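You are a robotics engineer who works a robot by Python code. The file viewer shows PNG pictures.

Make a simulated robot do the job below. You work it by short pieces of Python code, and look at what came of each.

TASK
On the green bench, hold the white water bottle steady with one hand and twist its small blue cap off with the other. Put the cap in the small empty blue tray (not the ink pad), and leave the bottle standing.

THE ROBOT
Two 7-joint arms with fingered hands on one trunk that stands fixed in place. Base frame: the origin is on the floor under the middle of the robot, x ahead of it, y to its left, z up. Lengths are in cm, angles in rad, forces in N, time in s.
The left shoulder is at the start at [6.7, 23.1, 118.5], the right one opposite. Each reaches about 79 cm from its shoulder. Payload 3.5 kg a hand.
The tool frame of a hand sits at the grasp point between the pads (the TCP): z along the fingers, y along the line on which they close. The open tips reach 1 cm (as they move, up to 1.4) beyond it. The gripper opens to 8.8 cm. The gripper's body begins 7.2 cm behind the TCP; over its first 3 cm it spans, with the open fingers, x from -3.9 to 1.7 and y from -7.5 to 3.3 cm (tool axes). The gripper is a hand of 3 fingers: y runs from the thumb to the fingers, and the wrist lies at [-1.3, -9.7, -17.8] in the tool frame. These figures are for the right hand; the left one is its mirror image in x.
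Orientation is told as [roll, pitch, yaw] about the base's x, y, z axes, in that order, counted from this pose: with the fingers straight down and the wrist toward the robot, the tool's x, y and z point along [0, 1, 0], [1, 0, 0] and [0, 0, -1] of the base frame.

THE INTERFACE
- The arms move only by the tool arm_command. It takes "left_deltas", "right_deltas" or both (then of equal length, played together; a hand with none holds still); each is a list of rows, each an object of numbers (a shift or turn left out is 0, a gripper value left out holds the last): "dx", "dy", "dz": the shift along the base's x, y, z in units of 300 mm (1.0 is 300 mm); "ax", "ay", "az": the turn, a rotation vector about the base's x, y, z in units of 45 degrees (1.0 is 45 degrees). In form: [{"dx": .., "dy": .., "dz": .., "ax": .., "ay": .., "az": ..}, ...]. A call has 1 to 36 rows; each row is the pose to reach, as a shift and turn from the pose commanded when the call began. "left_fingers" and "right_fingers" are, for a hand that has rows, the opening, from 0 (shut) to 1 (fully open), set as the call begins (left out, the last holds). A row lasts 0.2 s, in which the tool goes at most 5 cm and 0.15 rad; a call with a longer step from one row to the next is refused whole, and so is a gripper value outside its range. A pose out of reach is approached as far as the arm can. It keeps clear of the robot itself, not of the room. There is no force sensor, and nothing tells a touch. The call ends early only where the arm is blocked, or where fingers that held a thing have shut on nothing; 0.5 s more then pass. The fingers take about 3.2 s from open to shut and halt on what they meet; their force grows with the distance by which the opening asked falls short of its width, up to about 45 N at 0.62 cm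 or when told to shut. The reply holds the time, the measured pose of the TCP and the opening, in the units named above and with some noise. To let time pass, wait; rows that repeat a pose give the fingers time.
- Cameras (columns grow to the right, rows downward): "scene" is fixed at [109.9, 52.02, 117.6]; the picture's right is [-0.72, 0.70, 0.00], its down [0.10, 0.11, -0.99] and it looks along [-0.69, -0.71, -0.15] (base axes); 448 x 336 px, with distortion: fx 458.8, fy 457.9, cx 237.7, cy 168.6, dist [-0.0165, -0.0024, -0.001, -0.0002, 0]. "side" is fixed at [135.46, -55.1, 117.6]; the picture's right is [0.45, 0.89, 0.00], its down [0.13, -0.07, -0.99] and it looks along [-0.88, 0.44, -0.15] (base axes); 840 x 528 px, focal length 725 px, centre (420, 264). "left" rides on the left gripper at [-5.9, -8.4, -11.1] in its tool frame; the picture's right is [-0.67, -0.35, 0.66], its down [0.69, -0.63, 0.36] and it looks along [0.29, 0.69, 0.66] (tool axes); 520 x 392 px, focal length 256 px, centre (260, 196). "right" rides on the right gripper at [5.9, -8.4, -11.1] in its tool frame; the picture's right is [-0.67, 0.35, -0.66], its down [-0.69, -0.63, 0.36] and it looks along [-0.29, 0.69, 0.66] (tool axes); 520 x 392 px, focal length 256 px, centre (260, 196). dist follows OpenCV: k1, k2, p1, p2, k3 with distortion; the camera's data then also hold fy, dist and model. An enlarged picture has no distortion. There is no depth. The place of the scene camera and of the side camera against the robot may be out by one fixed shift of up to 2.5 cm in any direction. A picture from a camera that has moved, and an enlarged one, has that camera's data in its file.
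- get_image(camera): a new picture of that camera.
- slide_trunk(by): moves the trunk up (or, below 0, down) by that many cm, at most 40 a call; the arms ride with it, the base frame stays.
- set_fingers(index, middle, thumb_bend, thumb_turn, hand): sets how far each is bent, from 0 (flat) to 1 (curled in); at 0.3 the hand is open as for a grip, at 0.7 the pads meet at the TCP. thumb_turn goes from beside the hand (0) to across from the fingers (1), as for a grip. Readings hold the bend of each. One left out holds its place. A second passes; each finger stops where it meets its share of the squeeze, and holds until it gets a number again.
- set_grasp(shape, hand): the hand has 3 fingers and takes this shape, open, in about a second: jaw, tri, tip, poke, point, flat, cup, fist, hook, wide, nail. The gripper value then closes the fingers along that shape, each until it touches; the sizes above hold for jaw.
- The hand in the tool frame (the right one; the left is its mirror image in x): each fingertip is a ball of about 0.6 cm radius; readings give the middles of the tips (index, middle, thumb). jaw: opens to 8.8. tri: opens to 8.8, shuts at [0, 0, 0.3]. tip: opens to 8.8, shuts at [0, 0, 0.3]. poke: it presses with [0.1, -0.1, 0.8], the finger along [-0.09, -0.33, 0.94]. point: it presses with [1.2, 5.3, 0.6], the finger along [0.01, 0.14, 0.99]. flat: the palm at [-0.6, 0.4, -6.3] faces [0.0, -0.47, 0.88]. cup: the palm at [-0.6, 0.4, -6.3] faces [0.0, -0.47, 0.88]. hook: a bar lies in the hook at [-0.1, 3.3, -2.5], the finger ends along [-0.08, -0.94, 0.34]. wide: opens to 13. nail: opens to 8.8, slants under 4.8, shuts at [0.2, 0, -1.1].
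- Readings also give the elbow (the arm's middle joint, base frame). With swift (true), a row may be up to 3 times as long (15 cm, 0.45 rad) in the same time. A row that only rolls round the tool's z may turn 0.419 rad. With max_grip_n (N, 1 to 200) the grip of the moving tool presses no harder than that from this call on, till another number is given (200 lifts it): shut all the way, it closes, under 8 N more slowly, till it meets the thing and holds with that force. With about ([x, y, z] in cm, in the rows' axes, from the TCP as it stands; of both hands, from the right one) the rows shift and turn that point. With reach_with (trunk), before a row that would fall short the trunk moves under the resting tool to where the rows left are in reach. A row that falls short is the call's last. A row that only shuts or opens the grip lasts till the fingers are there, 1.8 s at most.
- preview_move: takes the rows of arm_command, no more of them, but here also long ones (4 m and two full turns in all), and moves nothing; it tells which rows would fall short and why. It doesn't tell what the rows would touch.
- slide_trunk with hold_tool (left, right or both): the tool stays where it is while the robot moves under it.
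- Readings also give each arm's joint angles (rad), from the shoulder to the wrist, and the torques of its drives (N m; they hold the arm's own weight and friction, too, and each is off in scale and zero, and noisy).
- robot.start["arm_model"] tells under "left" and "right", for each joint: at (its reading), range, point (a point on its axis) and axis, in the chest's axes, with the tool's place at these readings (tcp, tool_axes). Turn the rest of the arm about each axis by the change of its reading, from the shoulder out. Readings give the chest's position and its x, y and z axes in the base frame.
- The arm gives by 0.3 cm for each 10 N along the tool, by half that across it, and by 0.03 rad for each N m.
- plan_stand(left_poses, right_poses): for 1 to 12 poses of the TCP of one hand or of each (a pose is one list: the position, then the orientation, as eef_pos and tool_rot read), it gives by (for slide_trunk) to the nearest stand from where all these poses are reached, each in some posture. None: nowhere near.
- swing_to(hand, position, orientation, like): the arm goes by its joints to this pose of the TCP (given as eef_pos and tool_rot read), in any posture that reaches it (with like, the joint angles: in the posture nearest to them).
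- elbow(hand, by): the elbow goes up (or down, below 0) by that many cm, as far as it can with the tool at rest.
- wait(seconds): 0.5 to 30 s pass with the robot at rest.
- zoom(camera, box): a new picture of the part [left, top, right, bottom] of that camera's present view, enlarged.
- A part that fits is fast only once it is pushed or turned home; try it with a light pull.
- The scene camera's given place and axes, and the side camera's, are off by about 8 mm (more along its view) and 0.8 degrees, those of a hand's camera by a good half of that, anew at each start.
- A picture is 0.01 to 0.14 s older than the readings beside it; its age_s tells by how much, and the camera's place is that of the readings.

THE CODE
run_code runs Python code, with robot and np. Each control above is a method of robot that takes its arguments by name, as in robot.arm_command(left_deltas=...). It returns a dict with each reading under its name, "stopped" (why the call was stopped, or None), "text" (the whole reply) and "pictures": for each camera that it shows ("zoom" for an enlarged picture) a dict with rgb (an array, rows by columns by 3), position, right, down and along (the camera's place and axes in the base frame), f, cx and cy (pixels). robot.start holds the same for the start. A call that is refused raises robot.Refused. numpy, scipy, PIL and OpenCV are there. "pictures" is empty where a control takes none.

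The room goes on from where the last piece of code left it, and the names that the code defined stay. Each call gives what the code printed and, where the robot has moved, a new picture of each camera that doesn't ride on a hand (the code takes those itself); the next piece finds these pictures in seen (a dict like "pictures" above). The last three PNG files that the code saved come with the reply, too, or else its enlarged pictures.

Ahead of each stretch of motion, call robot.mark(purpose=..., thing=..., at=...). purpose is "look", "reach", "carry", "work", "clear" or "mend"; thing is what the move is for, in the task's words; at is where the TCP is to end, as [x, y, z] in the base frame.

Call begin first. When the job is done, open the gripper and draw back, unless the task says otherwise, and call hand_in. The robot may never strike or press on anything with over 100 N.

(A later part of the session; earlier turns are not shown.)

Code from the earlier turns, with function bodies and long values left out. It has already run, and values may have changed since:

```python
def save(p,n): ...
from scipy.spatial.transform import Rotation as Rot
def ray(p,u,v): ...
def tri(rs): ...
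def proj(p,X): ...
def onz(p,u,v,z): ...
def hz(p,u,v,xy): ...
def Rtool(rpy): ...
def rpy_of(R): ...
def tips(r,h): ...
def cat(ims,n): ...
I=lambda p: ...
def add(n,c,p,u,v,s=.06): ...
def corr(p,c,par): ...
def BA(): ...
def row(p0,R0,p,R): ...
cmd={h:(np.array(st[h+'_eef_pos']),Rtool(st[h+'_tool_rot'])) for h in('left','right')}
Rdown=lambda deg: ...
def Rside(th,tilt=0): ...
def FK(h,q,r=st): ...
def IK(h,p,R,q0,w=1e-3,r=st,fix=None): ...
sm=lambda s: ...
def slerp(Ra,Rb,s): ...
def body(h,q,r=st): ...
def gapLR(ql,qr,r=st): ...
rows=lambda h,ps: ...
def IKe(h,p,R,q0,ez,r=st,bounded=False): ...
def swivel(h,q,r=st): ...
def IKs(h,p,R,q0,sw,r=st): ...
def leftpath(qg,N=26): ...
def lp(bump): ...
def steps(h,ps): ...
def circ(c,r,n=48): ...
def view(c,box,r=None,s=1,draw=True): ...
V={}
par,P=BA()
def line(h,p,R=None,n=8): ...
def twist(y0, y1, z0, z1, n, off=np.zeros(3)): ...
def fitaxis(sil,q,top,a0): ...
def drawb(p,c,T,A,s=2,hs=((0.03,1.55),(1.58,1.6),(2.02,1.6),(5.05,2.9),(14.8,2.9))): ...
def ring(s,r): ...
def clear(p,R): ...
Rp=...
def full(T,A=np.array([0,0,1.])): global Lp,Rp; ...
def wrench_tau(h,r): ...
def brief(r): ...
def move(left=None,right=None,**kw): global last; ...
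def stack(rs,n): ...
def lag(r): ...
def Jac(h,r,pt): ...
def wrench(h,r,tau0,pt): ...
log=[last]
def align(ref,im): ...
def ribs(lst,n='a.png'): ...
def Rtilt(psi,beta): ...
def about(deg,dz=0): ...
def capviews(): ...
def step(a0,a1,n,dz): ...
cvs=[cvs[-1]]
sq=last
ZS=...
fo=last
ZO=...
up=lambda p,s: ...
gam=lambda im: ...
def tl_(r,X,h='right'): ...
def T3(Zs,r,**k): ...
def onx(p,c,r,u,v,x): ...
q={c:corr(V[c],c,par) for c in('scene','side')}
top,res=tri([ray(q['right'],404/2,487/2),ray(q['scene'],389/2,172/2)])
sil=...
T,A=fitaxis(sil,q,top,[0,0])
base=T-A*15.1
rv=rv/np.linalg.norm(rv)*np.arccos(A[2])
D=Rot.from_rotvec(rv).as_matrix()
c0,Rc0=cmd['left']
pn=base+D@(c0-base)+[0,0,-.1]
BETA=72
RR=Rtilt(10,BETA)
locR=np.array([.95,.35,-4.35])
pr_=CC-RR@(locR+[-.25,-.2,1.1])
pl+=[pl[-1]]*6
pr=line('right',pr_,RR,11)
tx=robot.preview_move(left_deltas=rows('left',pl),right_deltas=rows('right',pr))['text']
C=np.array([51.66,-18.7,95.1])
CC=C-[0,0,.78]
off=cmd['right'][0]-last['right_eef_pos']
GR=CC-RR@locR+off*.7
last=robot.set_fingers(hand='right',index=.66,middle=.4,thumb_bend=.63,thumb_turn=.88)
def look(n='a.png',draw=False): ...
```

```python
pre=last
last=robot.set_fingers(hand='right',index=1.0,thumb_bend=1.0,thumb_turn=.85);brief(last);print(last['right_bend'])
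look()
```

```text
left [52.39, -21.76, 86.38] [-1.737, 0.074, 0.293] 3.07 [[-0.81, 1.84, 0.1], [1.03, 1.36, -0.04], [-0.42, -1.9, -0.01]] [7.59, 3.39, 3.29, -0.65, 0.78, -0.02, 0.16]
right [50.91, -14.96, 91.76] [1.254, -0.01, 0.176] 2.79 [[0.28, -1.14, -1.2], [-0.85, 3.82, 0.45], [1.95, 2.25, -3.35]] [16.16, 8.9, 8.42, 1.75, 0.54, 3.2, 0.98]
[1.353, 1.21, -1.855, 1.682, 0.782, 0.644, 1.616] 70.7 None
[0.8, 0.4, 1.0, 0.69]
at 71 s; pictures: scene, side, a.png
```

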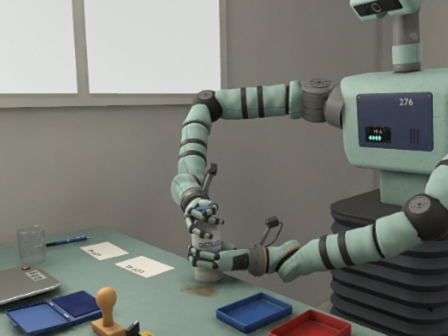

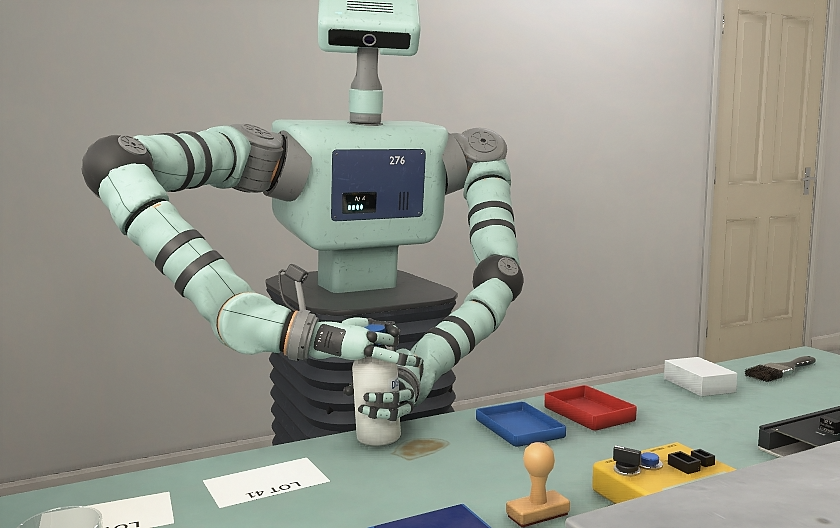

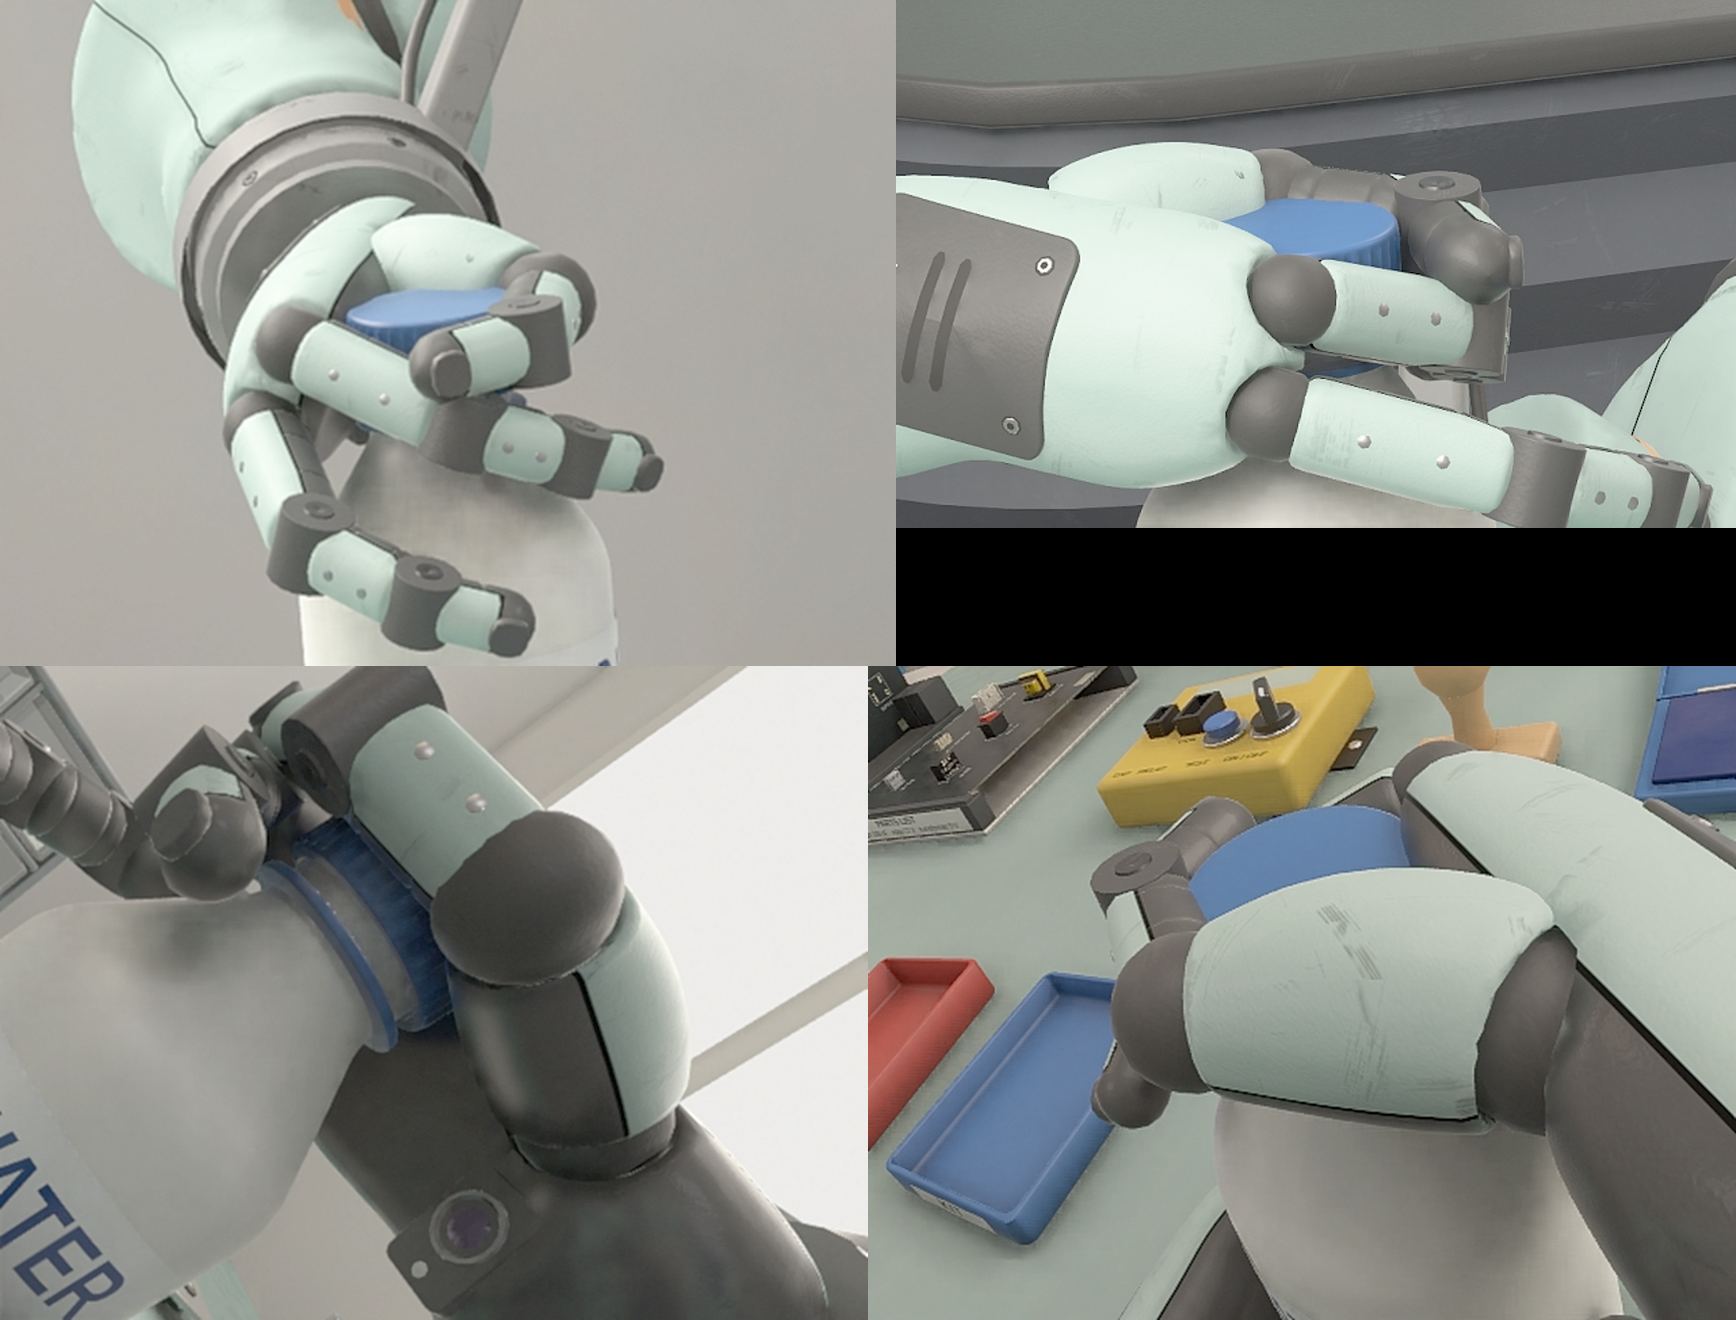

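```python
ts=np.array(pre['right_joint torques']);tl=np.array(pre['left_joint torques'])
Cn,res=tri([ray(corr(V['scene'],'scene',par),436/2,308/2),ray(corr(V['side'],'side',par),1295-896,227)]);print(Cn,res,tl_(last,Cn-[0,0,.78]))
def wrench(h,r,tau0,pt,m=.3):
    J=Jac(h,r,pt);sg=np.array([.9,.9,.5,.5,.12,.12,.04]);pri=np.array([30,30,30,m,m,2])
    A_=np.vstack([J/sg[:,None],np.diag(1/pri)]);b=np.r_[(np.array(r[h+'_joint torques'])-tau0)/sg,np.zeros(6)]
    x=np.linalg.lstsq(A_,b,rcond=None)[0];return x,np.sqrt(np.diag(np.linalg.inv(A_.T@A_)))
print(wrench('right',last,ts,Cn),wrench('left',last,tl,Cn))
S0p,S0R=cmd['right'];AX=np.r_[Cn[:2],94.3]-(np.array(last['right_eef_pos'])-pre['right_eef_pos'])*[1,1,0]
shift=np.r_[(C-Cn)[:2]*.6,0];print(AX,shift)
def about(deg,sh):
    D=Rot.from_euler('z',deg,degrees=True).as_matrix();return (AX+D@(S0p-AX)+sh,D@S0R)
def step(a0,a1,n,sh0,sh1):
    move(right=[about(a0+(a1-a0)*i/n,sh0+(sh1-sh0)*i/n) for i in range(1,n+1)])
    print('ang',a1,'yawlag',round(rpy_of(cmd['right'][1])[2]-last['right_tool_rot'][2],3),wrench('right',last,ts,AX+sh1)[0],wrench('left',last,tl,AX+sh1)[0],last['right_bend'])
    cvs.append(capviews())
def capviews():
    return [gam(view('right',[240,160,400,280],s=1,draw=False)[1]),gam(view('left',[305,90,395,185],s=1,draw=False)[1]),view('scene',[180,195,232,234],s=1,draw=False)[1].resize((527,392))]
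cvs=[capviews()]
robot.mark(purpose='work',thing='small blue cap',at=[float(v) for v in about(14,shift)[0]])
step(0,14,6,0*shift,shift)
stack(cvs,'c.png')
```

```text
[ 51.76 -19.29  95.16] [array([-0.  , -0.  ,  0.01]), array([ 0.  ,  0.  , -0.01])] [ 1.11  0.1  -5.  ]
(array([-6.93, -5.58, 14.22,  0.51,  1.13,  0.65]), array([2.38, 1.6 , 1.58, 0.22, 0.13, 0.45])) (array([ 1.5 ,  4.39, -1.91,  0.04, -0.05, -0.09]), array([1.58, 1.67, 1.21, 0.24, 0.23, 0.31]))
[ 51.51 -19.36  94.3 ] [-0.06  0.35  0.  ]
left [52.33, -21.58, 86.42] [-1.745, 0.07, 0.294] 3.11 [[-0.82, 1.91, 0.06], [0.89, 1.38, 0.03], [-0.26, -1.77, -0.02]] [9.33, 1.31, 3.2, 0.1, 0.5, -0.11, 0.1]
right [49.76, -14.92, 92.47] [1.239, -0.003, 0.42] 5.01 [[0.16, -1.72, -1.74], [-0.85, 3.82, 0.45], [1.42, 4.46, -3.2]] [8.34, 6.04, -0.46, -0.29, -0.64, -0.76, -0.09]
[1.487, 1.119, -2.018, 1.508, 0.421, 0.93, 1.808] 72.4 None
ang 14 yawlag -0.001 [ -4.91  -3.39 -10.28   0.04  -0.13  -0.67] [ 1.41  2.09  0.36 -0.1   0.01  0.  ] [0.83, 0.4, 0.86, 0.29]
at 72 s; pictures: scene, side, c.png
```

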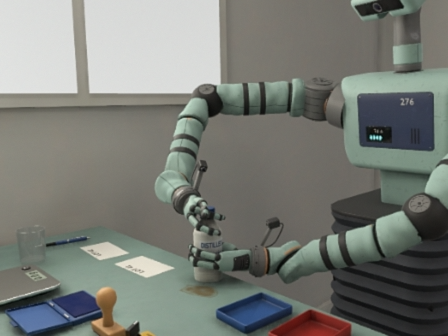

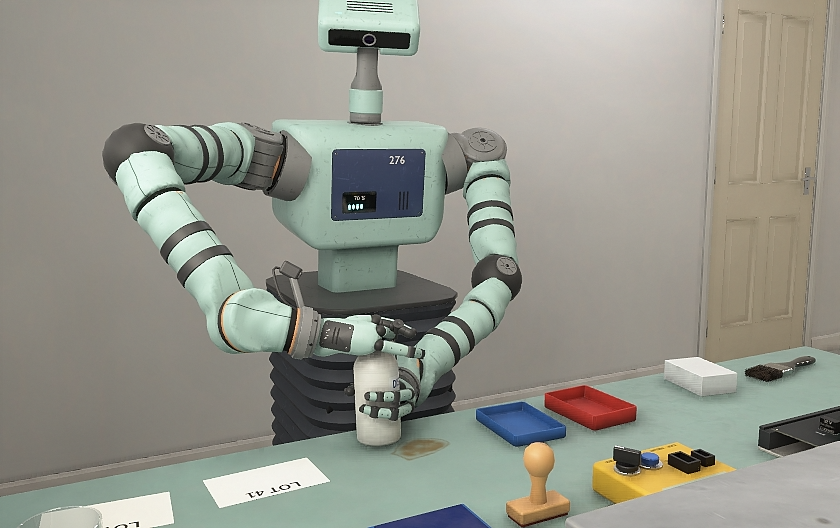

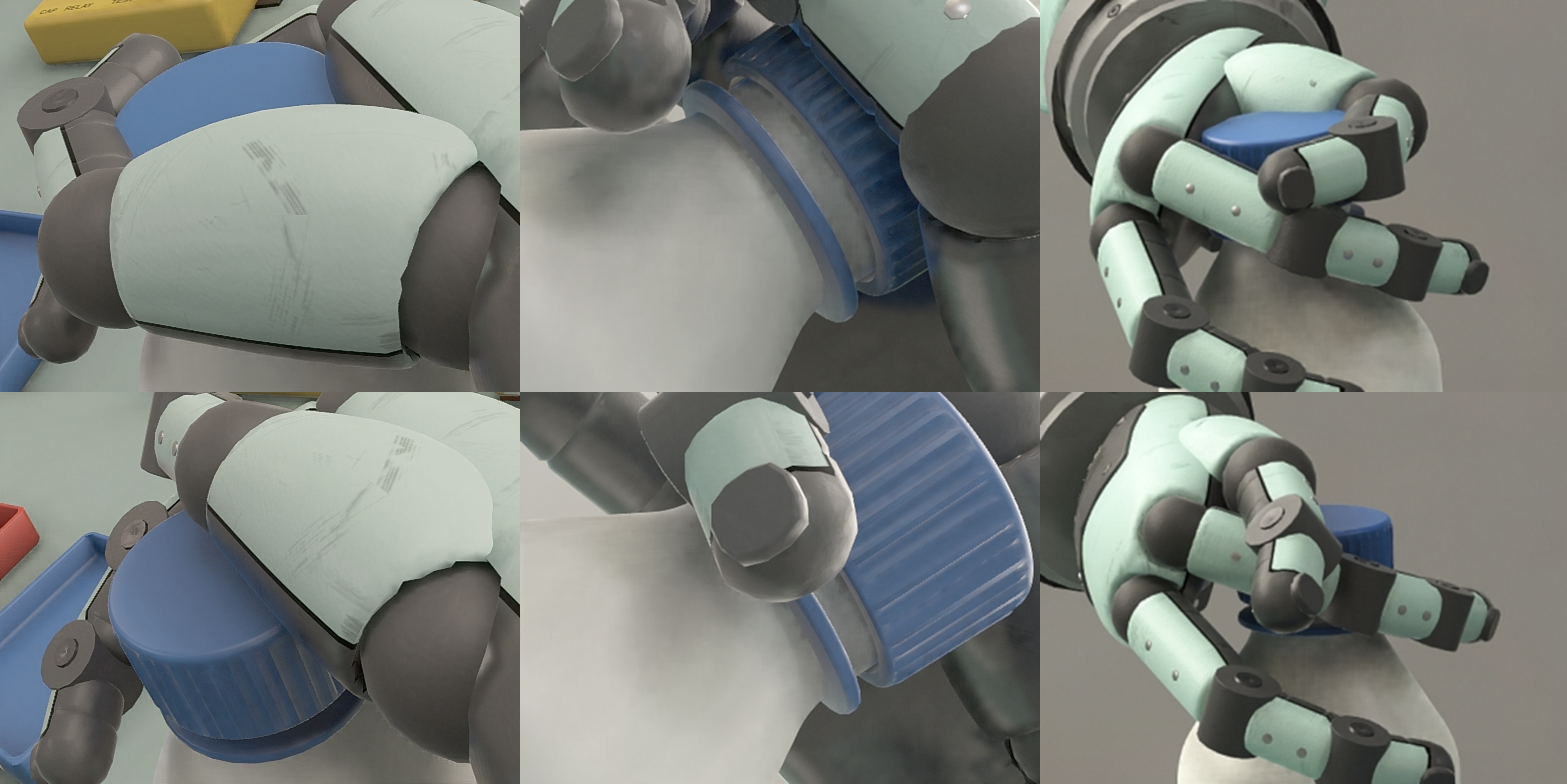

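```python
BETA=80;RR=Rtilt(18,BETA);locR=np.array([-.05,.25,-4.35]);GR=CC-RR@locR+off*.7
robot.mark(purpose='mend',thing='small blue cap',at=[float(v) for v in GR])
last=robot.set_fingers(hand='right',index=.5,thumb_bend=.35,thumb_turn=.35);brief(last);print(last['right_bend'])
if last['right_bend'][2]<.55:
    move(right=line('right',GR,RR,5))
    last=robot.set_fingers(hand='right',index=.5,middle=.5,thumb_bend=.45,thumb_turn=1.0);brief(last);print(last['right_bend'],tl_(last,CC))
look(draw=True)
```

```text
left [52.39, -21.52, 86.34] [-1.751, 0.073, 0.287] 3.09 [[-0.82, 1.91, 0.06], [0.97, 1.41, 0.01], [-0.43, -1.77, -0.06]] [10.8, -0.82, 2.72, 1.99, -0.24, -0.34, -0.07]
right [49.68, -15.0, 92.09] [1.255, 0.003, 0.419] 8.06 [[0.4, 2.72, 0.46], [-0.85, 3.82, 0.45], [6.82, -3.98, -2.31]] [13.97, 5.83, 4.9, -0.9, 0.2, 0.66, -0.06]
[1.475, 1.121, -2.014, 1.51, 0.422, 0.941, 1.805] 73.6 None
[0.5, 0.4, 0.35, 0.38]
left [52.39, -21.51, 86.34] [-1.751, 0.073, 0.287] 3.09 [[-0.82, 1.91, 0.06], [0.97, 1.41, 0.01], [-0.43, -1.77, -0.06]] [10.41, -1.25, 2.93, 2.12, -0.11, -0.27, -0.14]
right [50.02, -14.8, 93.63] [1.391, 0.0, 0.316] 8.02 [[0.4, 2.72, 0.46], [-0.85, 3.82, 0.45], [6.77, -3.89, -2.34]] [13.28, 7.09, 5.13, -0.61, 0.22, 0.67, -0.09]
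[1.4, 1.154, -1.934, 1.562, 0.56, 0.934, 1.763] 74.9 None
left [52.44, -21.52, 86.35] [-1.751, 0.071, 0.286] 3.03 [[-0.62, 1.92, 0.0], [1.0, 1.33, 0.13], [-0.43, -1.77, -0.06]] [10.38, -1.14, 2.25, 2.07, -0.18, -0.14, -0.05]
right [50.04, -14.81, 93.61] [1.391, 0.0, 0.316] 4.72 [[0.4, 2.72, 0.46], [-0.88, 2.88, 0.4], [0.02, -3.45, 0.34]] [13.77, 6.77, 4.91, -0.29, 0.14, 0.6, -0.1]
[1.4, 1.152, -1.934, 1.56, 0.56, 0.934, 1.763] 76.1 None
[0.5, 0.49, 0.45, 0.99] [-0.05  0.33 -4.26]
at 76 s; pictures: scene, side, a.png
```

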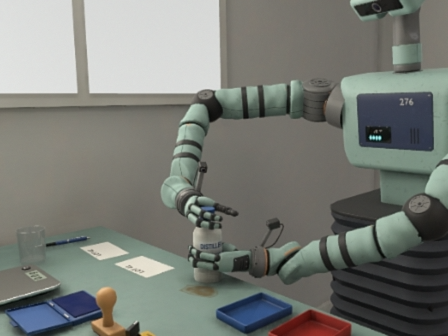

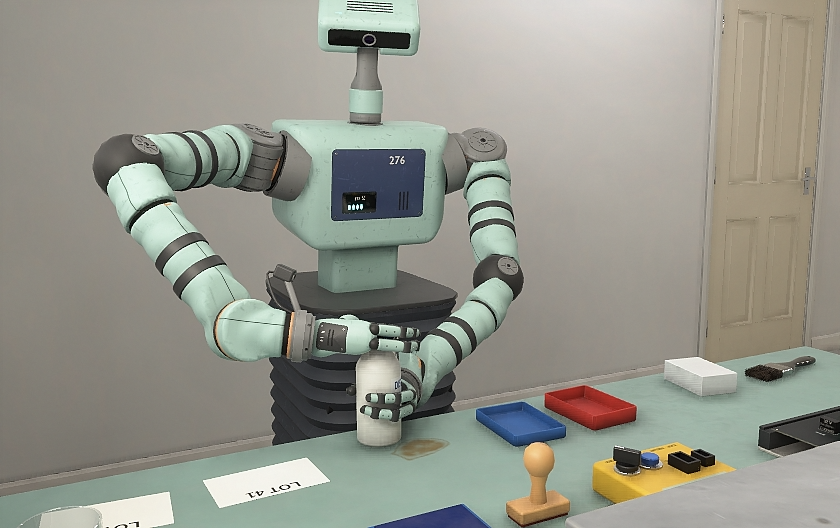

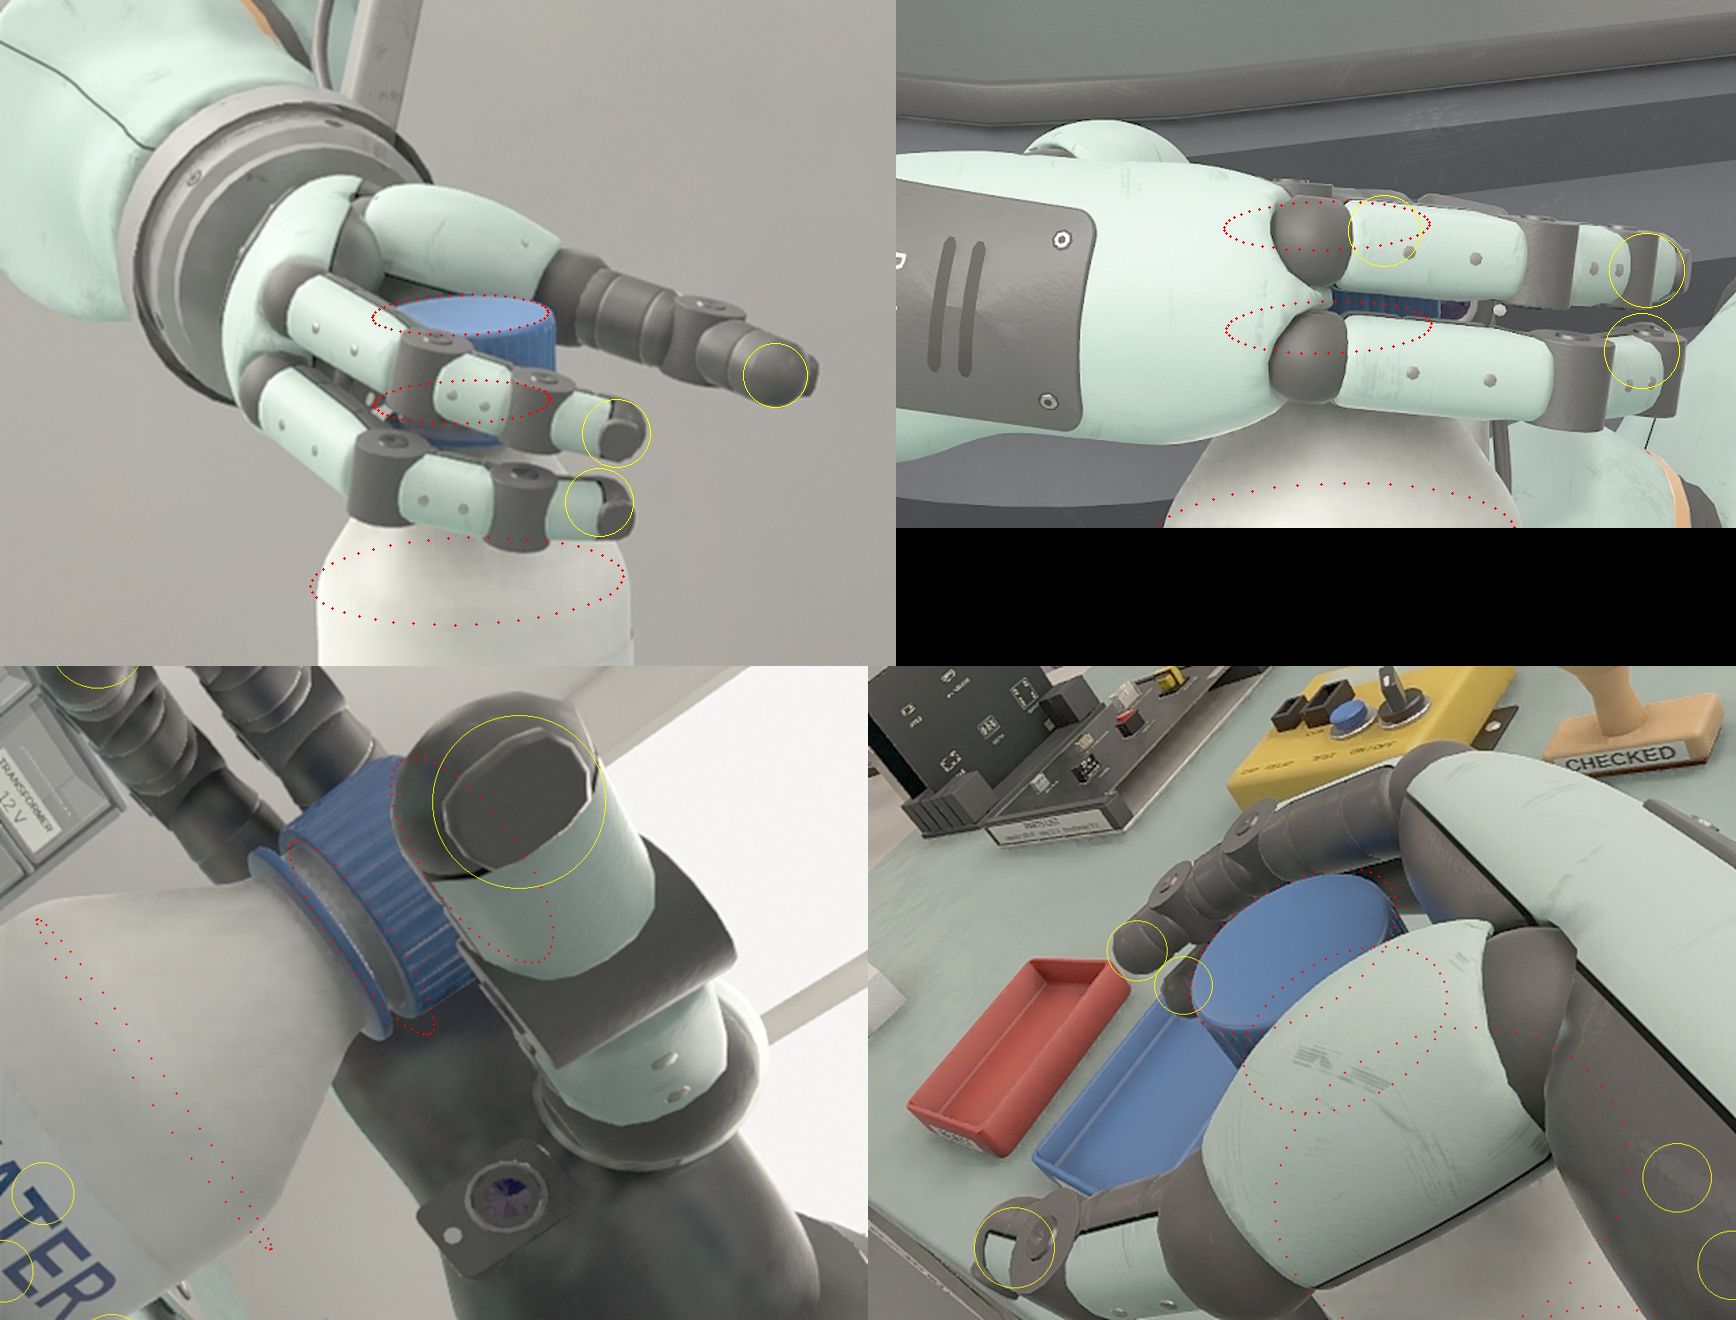

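```python
hd=RR[:,2]*[1,1,0];hd/=np.linalg.norm(hd)
GR=GR+hd*.5+[0,0,-.05]
robot.mark(purpose='reach',thing='small blue cap',at=[float(v) for v in GR])
move(right=line('right',GR,RR,2));pre=last
ts=np.array(pre['right_joint torques']);tl=np.array(pre['left_joint torques'])
last=robot.set_fingers(hand='right',index=.6,middle=.6,thumb_bend=1.0);brief(last);print(last['right_bend'])
print(wrench('right',last,ts,CC)[0],wrench('left',last,tl,CC)[0])
look()
```

```text
left [52.42, -21.51, 86.36] [-1.751, 0.07, 0.286] 3.03 [[-0.62, 1.92, 0.0], [1.0, 1.33, 0.13], [-0.43, -1.77, -0.06]] [9.73, -0.78, 2.51, 2.47, -0.2, -0.12, -0.04]
right [50.02, -14.25, 93.5] [1.391, -0.002, 0.316] 4.72 [[0.4, 2.72, 0.46], [-0.88, 2.88, 0.4], [-0.04, -3.41, 0.29]] [13.87, 6.53, 4.9, -0.32, 0.1, 0.69, 0.0]
[1.398, 1.15, -1.927, 1.574, 0.574, 0.915, 1.754] 76.8 None
left [52.42, -21.48, 86.37] [-1.751, 0.071, 0.284] 3.04 [[-0.62, 1.92, 0.0], [0.83, 1.35, 0.02], [-0.43, -1.77, -0.06]] [9.67, -1.91, 2.44, 2.19, -0.26, -0.15, -0.09]
right [50.01, -14.27, 93.51] [1.389, -0.002, 0.313] 4.58 [[0.42, 1.44, 0.3], [-0.85, 1.67, 0.3], [1.73, 3.68, -5.26]] [14.1, 6.13, 4.7, -0.57, 0.13, 0.7, -0.02]
[1.396, 1.15, -1.925, 1.576, 0.576, 0.913, 1.754] 78.1 None
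[0.63, 0.6, 1.0, 0.52]
[ 0.74  0.   -0.47  0.07 -0.04  0.07] [-0.3  -0.93 -0.23 -0.09 -0.02  0.17]
at 78 s; pictures: scene, side, a.png
```

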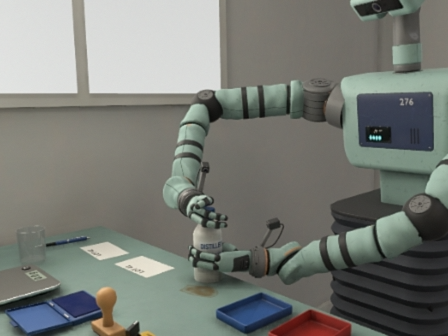

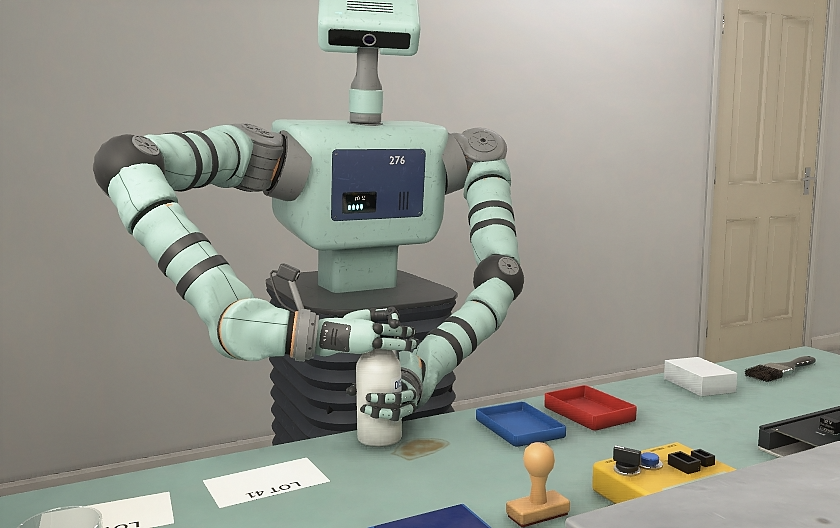

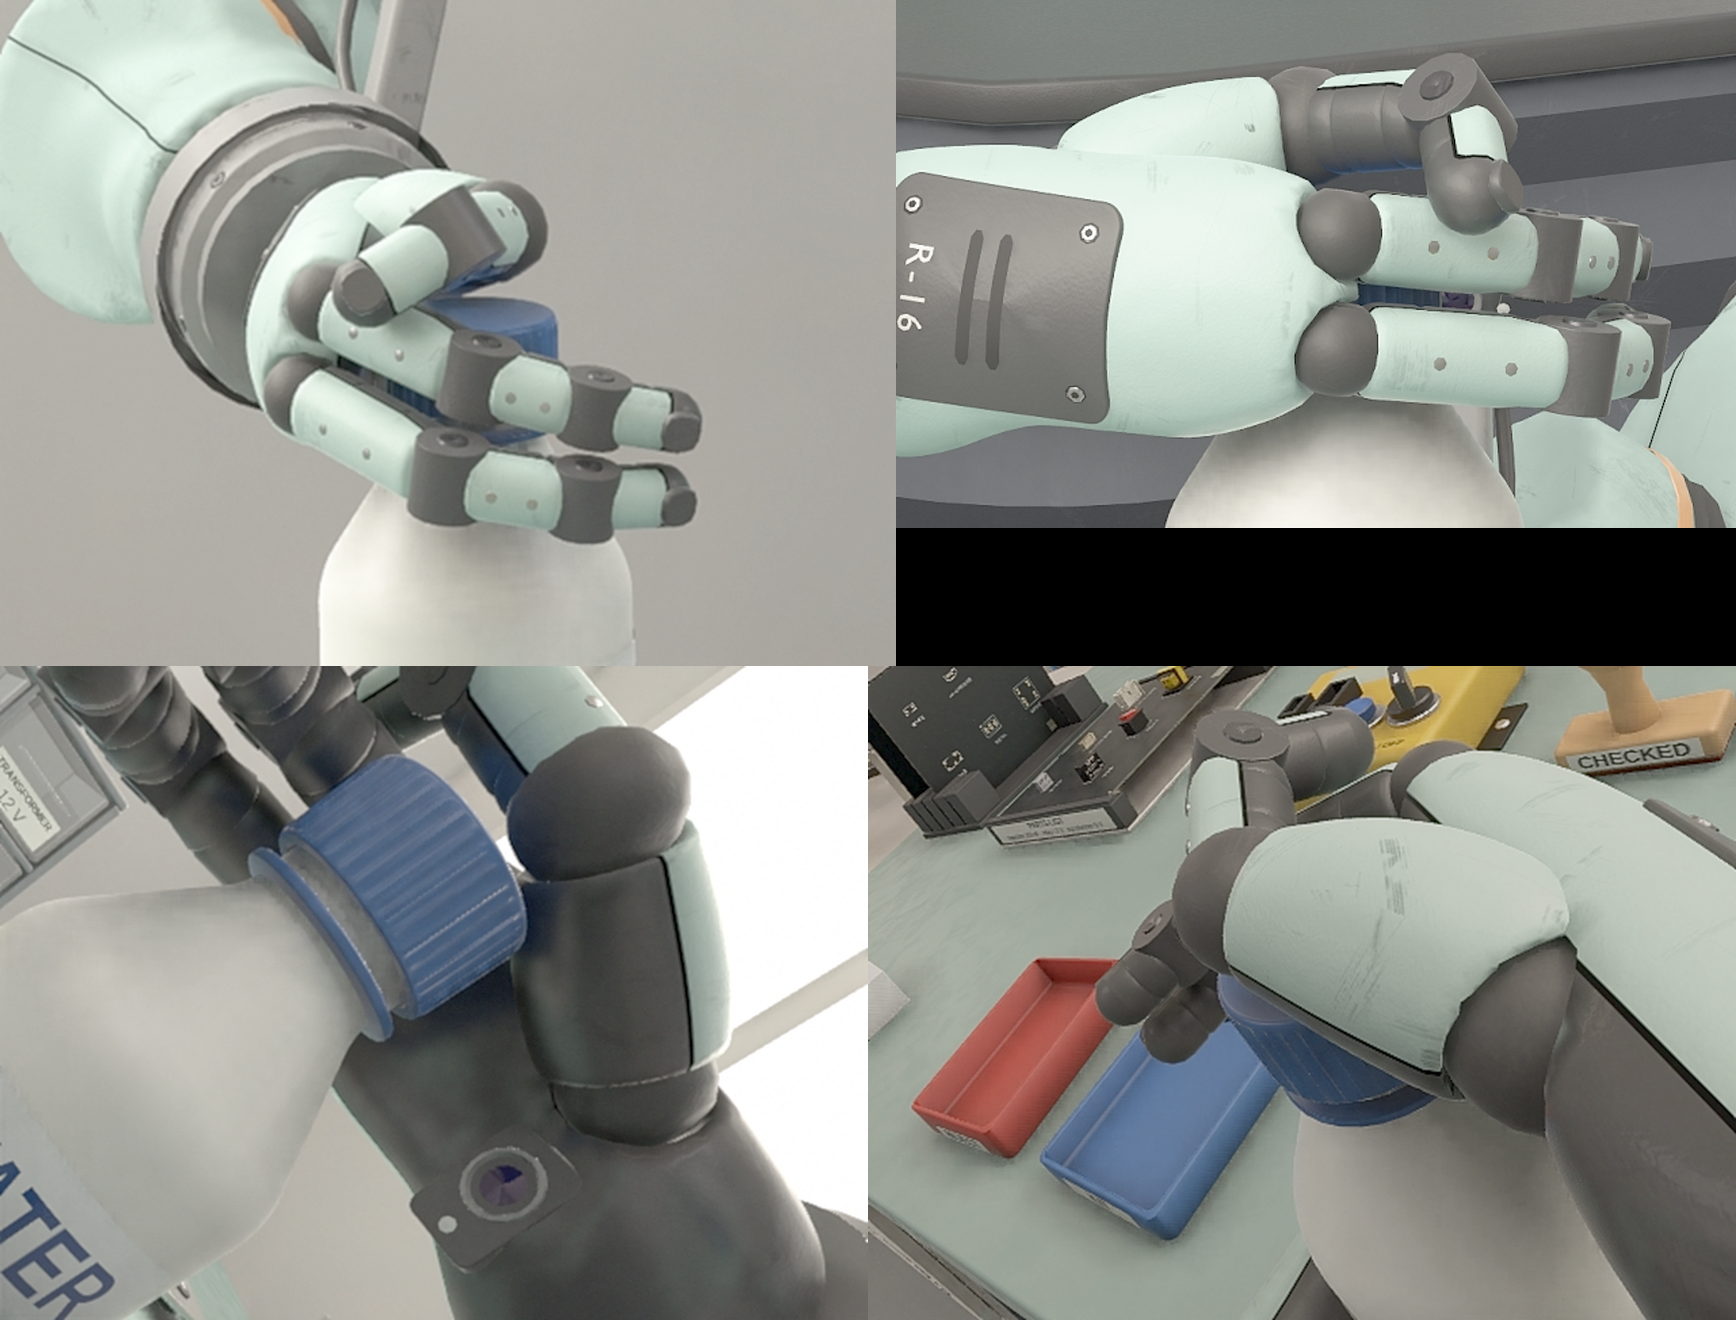

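```python
GR=GR+hd*.2+RR[:,1]*.1+[0,0,-.72]
robot.mark(purpose='mend',thing='small blue cap',at=[float(v) for v in GR])
last=robot.set_fingers(hand='right',thumb_bend=.8);brief(last);print(last['right_bend'])
move(right=line('right',GR,RR,3));print(last['right_bend'],tl_(last,[51.62,-18.58,94.32]))
print(wrench('right',last,ts,CC)[0],wrench('left',last,tl,CC)[0])
look()
```

```text
left [52.42, -21.48, 86.37] [-1.751, 0.07, 0.286] 3.04 [[-0.62, 1.92, 0.0], [0.83, 1.35, 0.02], [-0.43, -1.77, -0.06]] [10.22, -1.48, 2.22, 2.21, -0.21, 0.01, -0.1]
right [50.0, -14.25, 93.49] [1.39, -0.001, 0.314] 0.0 [[0.49, 1.17, 0.22], [-0.85, 1.67, 0.3], [1.26, 0.58, -0.41]] [13.81, 7.42, 5.19, -0.22, 0.2, 0.51, -0.12]
[1.398, 1.15, -1.927, 1.574, 0.574, 0.916, 1.756] 79.4 None
[0.66, 0.6, 0.78, 0.95]
left [52.43, -21.35, 86.33] [-1.753, 0.075, 0.284] 3.0 [[-0.62, 1.92, 0.0], [0.88, 1.43, 0.09], [-0.43, -1.77, -0.06]] [9.61, -2.65, 1.73, 3.0, -0.53, 0.05, -0.34]
right [49.99, -14.13, 92.82] [1.384, -0.002, 0.308] 0.0 [[0.46, 1.29, 0.24], [-0.85, 1.67, 0.3], [-0.08, 0.91, -0.46]] [13.78, 5.08, 5.62, -0.88, 0.25, 0.4, -0.03]
[1.382, 1.136, -1.922, 1.56, 0.579, 0.911, 1.744] 80.5 None
[0.65, 0.6, 0.78, 1.0] [ 0.59  0.21 -4.93]
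[ 4.51  3.01 -2.13  0.06 -0.1   0.12] [-1.35 -2.96 -0.5  -0.04  0.02  0.17]
at 80 s; pictures: scene, side, a.png
```

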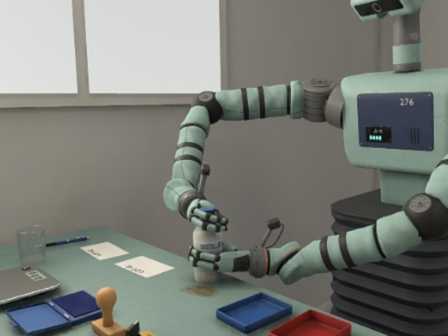

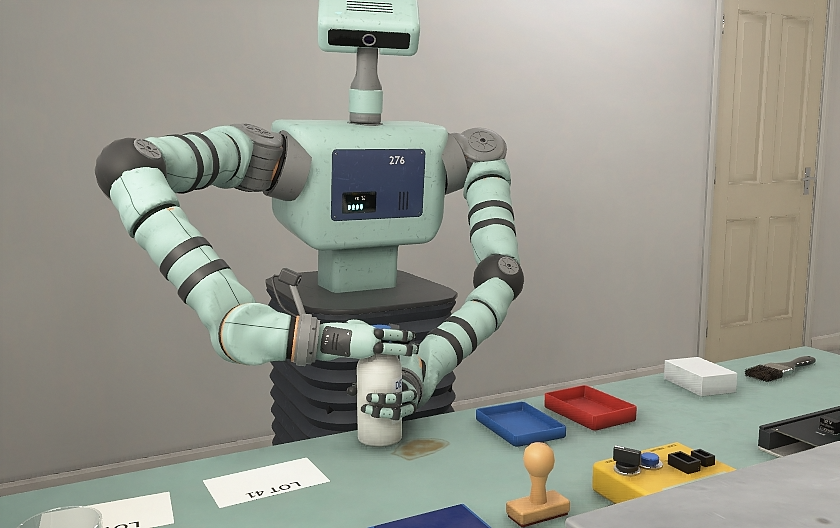

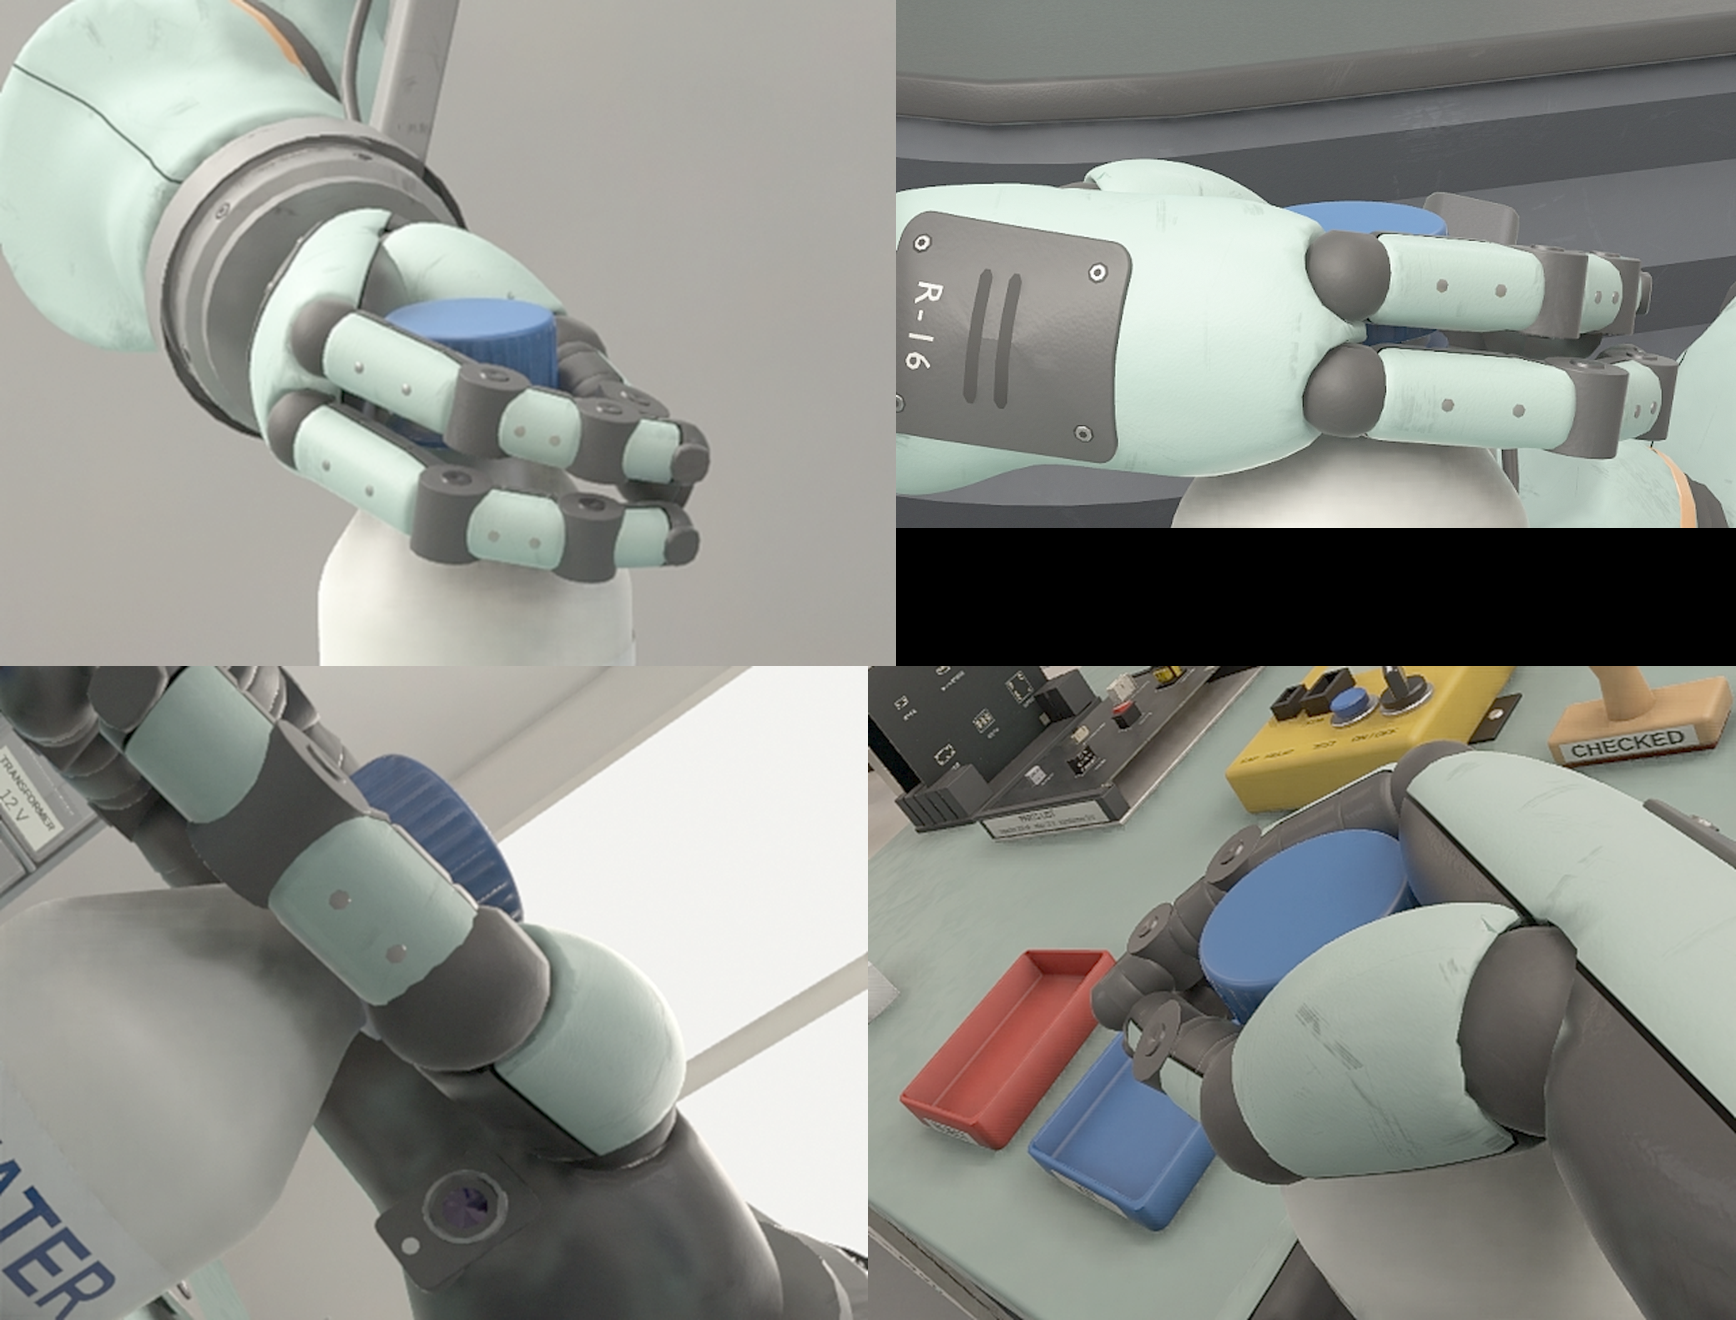

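```python
robot.mark(purpose='reach',thing='small blue cap',at=[float(v) for v in GR])
last=robot.set_fingers(hand='right',index=.55,thumb_turn=.87);brief(last);print(last['right_bend'])
if last['right_fingertips'][2][0]>1.5:
    last=robot.set_fingers(hand='right',index=1.0,middle=1.0);brief(last);print(last['right_bend'])
print(wrench('right',last,ts,CC)[0],wrench('left',last,tl,CC)[0])
look()
```

```text
left [52.39, -21.35, 86.34] [-1.751, 0.073, 0.287] 3.0 [[-0.62, 1.92, 0.0], [0.88, 1.43, 0.09], [-0.43, -1.77, -0.06]] [9.66, -2.35, 2.19, 2.7, -0.27, 0.04, -0.23]
right [50.04, -14.02, 92.89] [1.387, -0.002, 0.314] 0.44 [[0.36, 2.42, 0.21], [-0.85, 1.67, 0.3], [0.99, 0.75, -0.54]] [14.44, 5.17, 5.06, -0.57, 0.07, 0.65, -0.02]
[1.381, 1.133, -1.92, 1.555, 0.576, 0.918, 1.745] 81.8 None
[0.55, 0.6, 0.79, 0.97]
[ 2.8   1.61 -1.19  0.1  -0.04  0.35] [-0.16 -3.04 -0.41 -0.08  0.06  0.31]
at 82 s; pictures: scene, side, a.png
```

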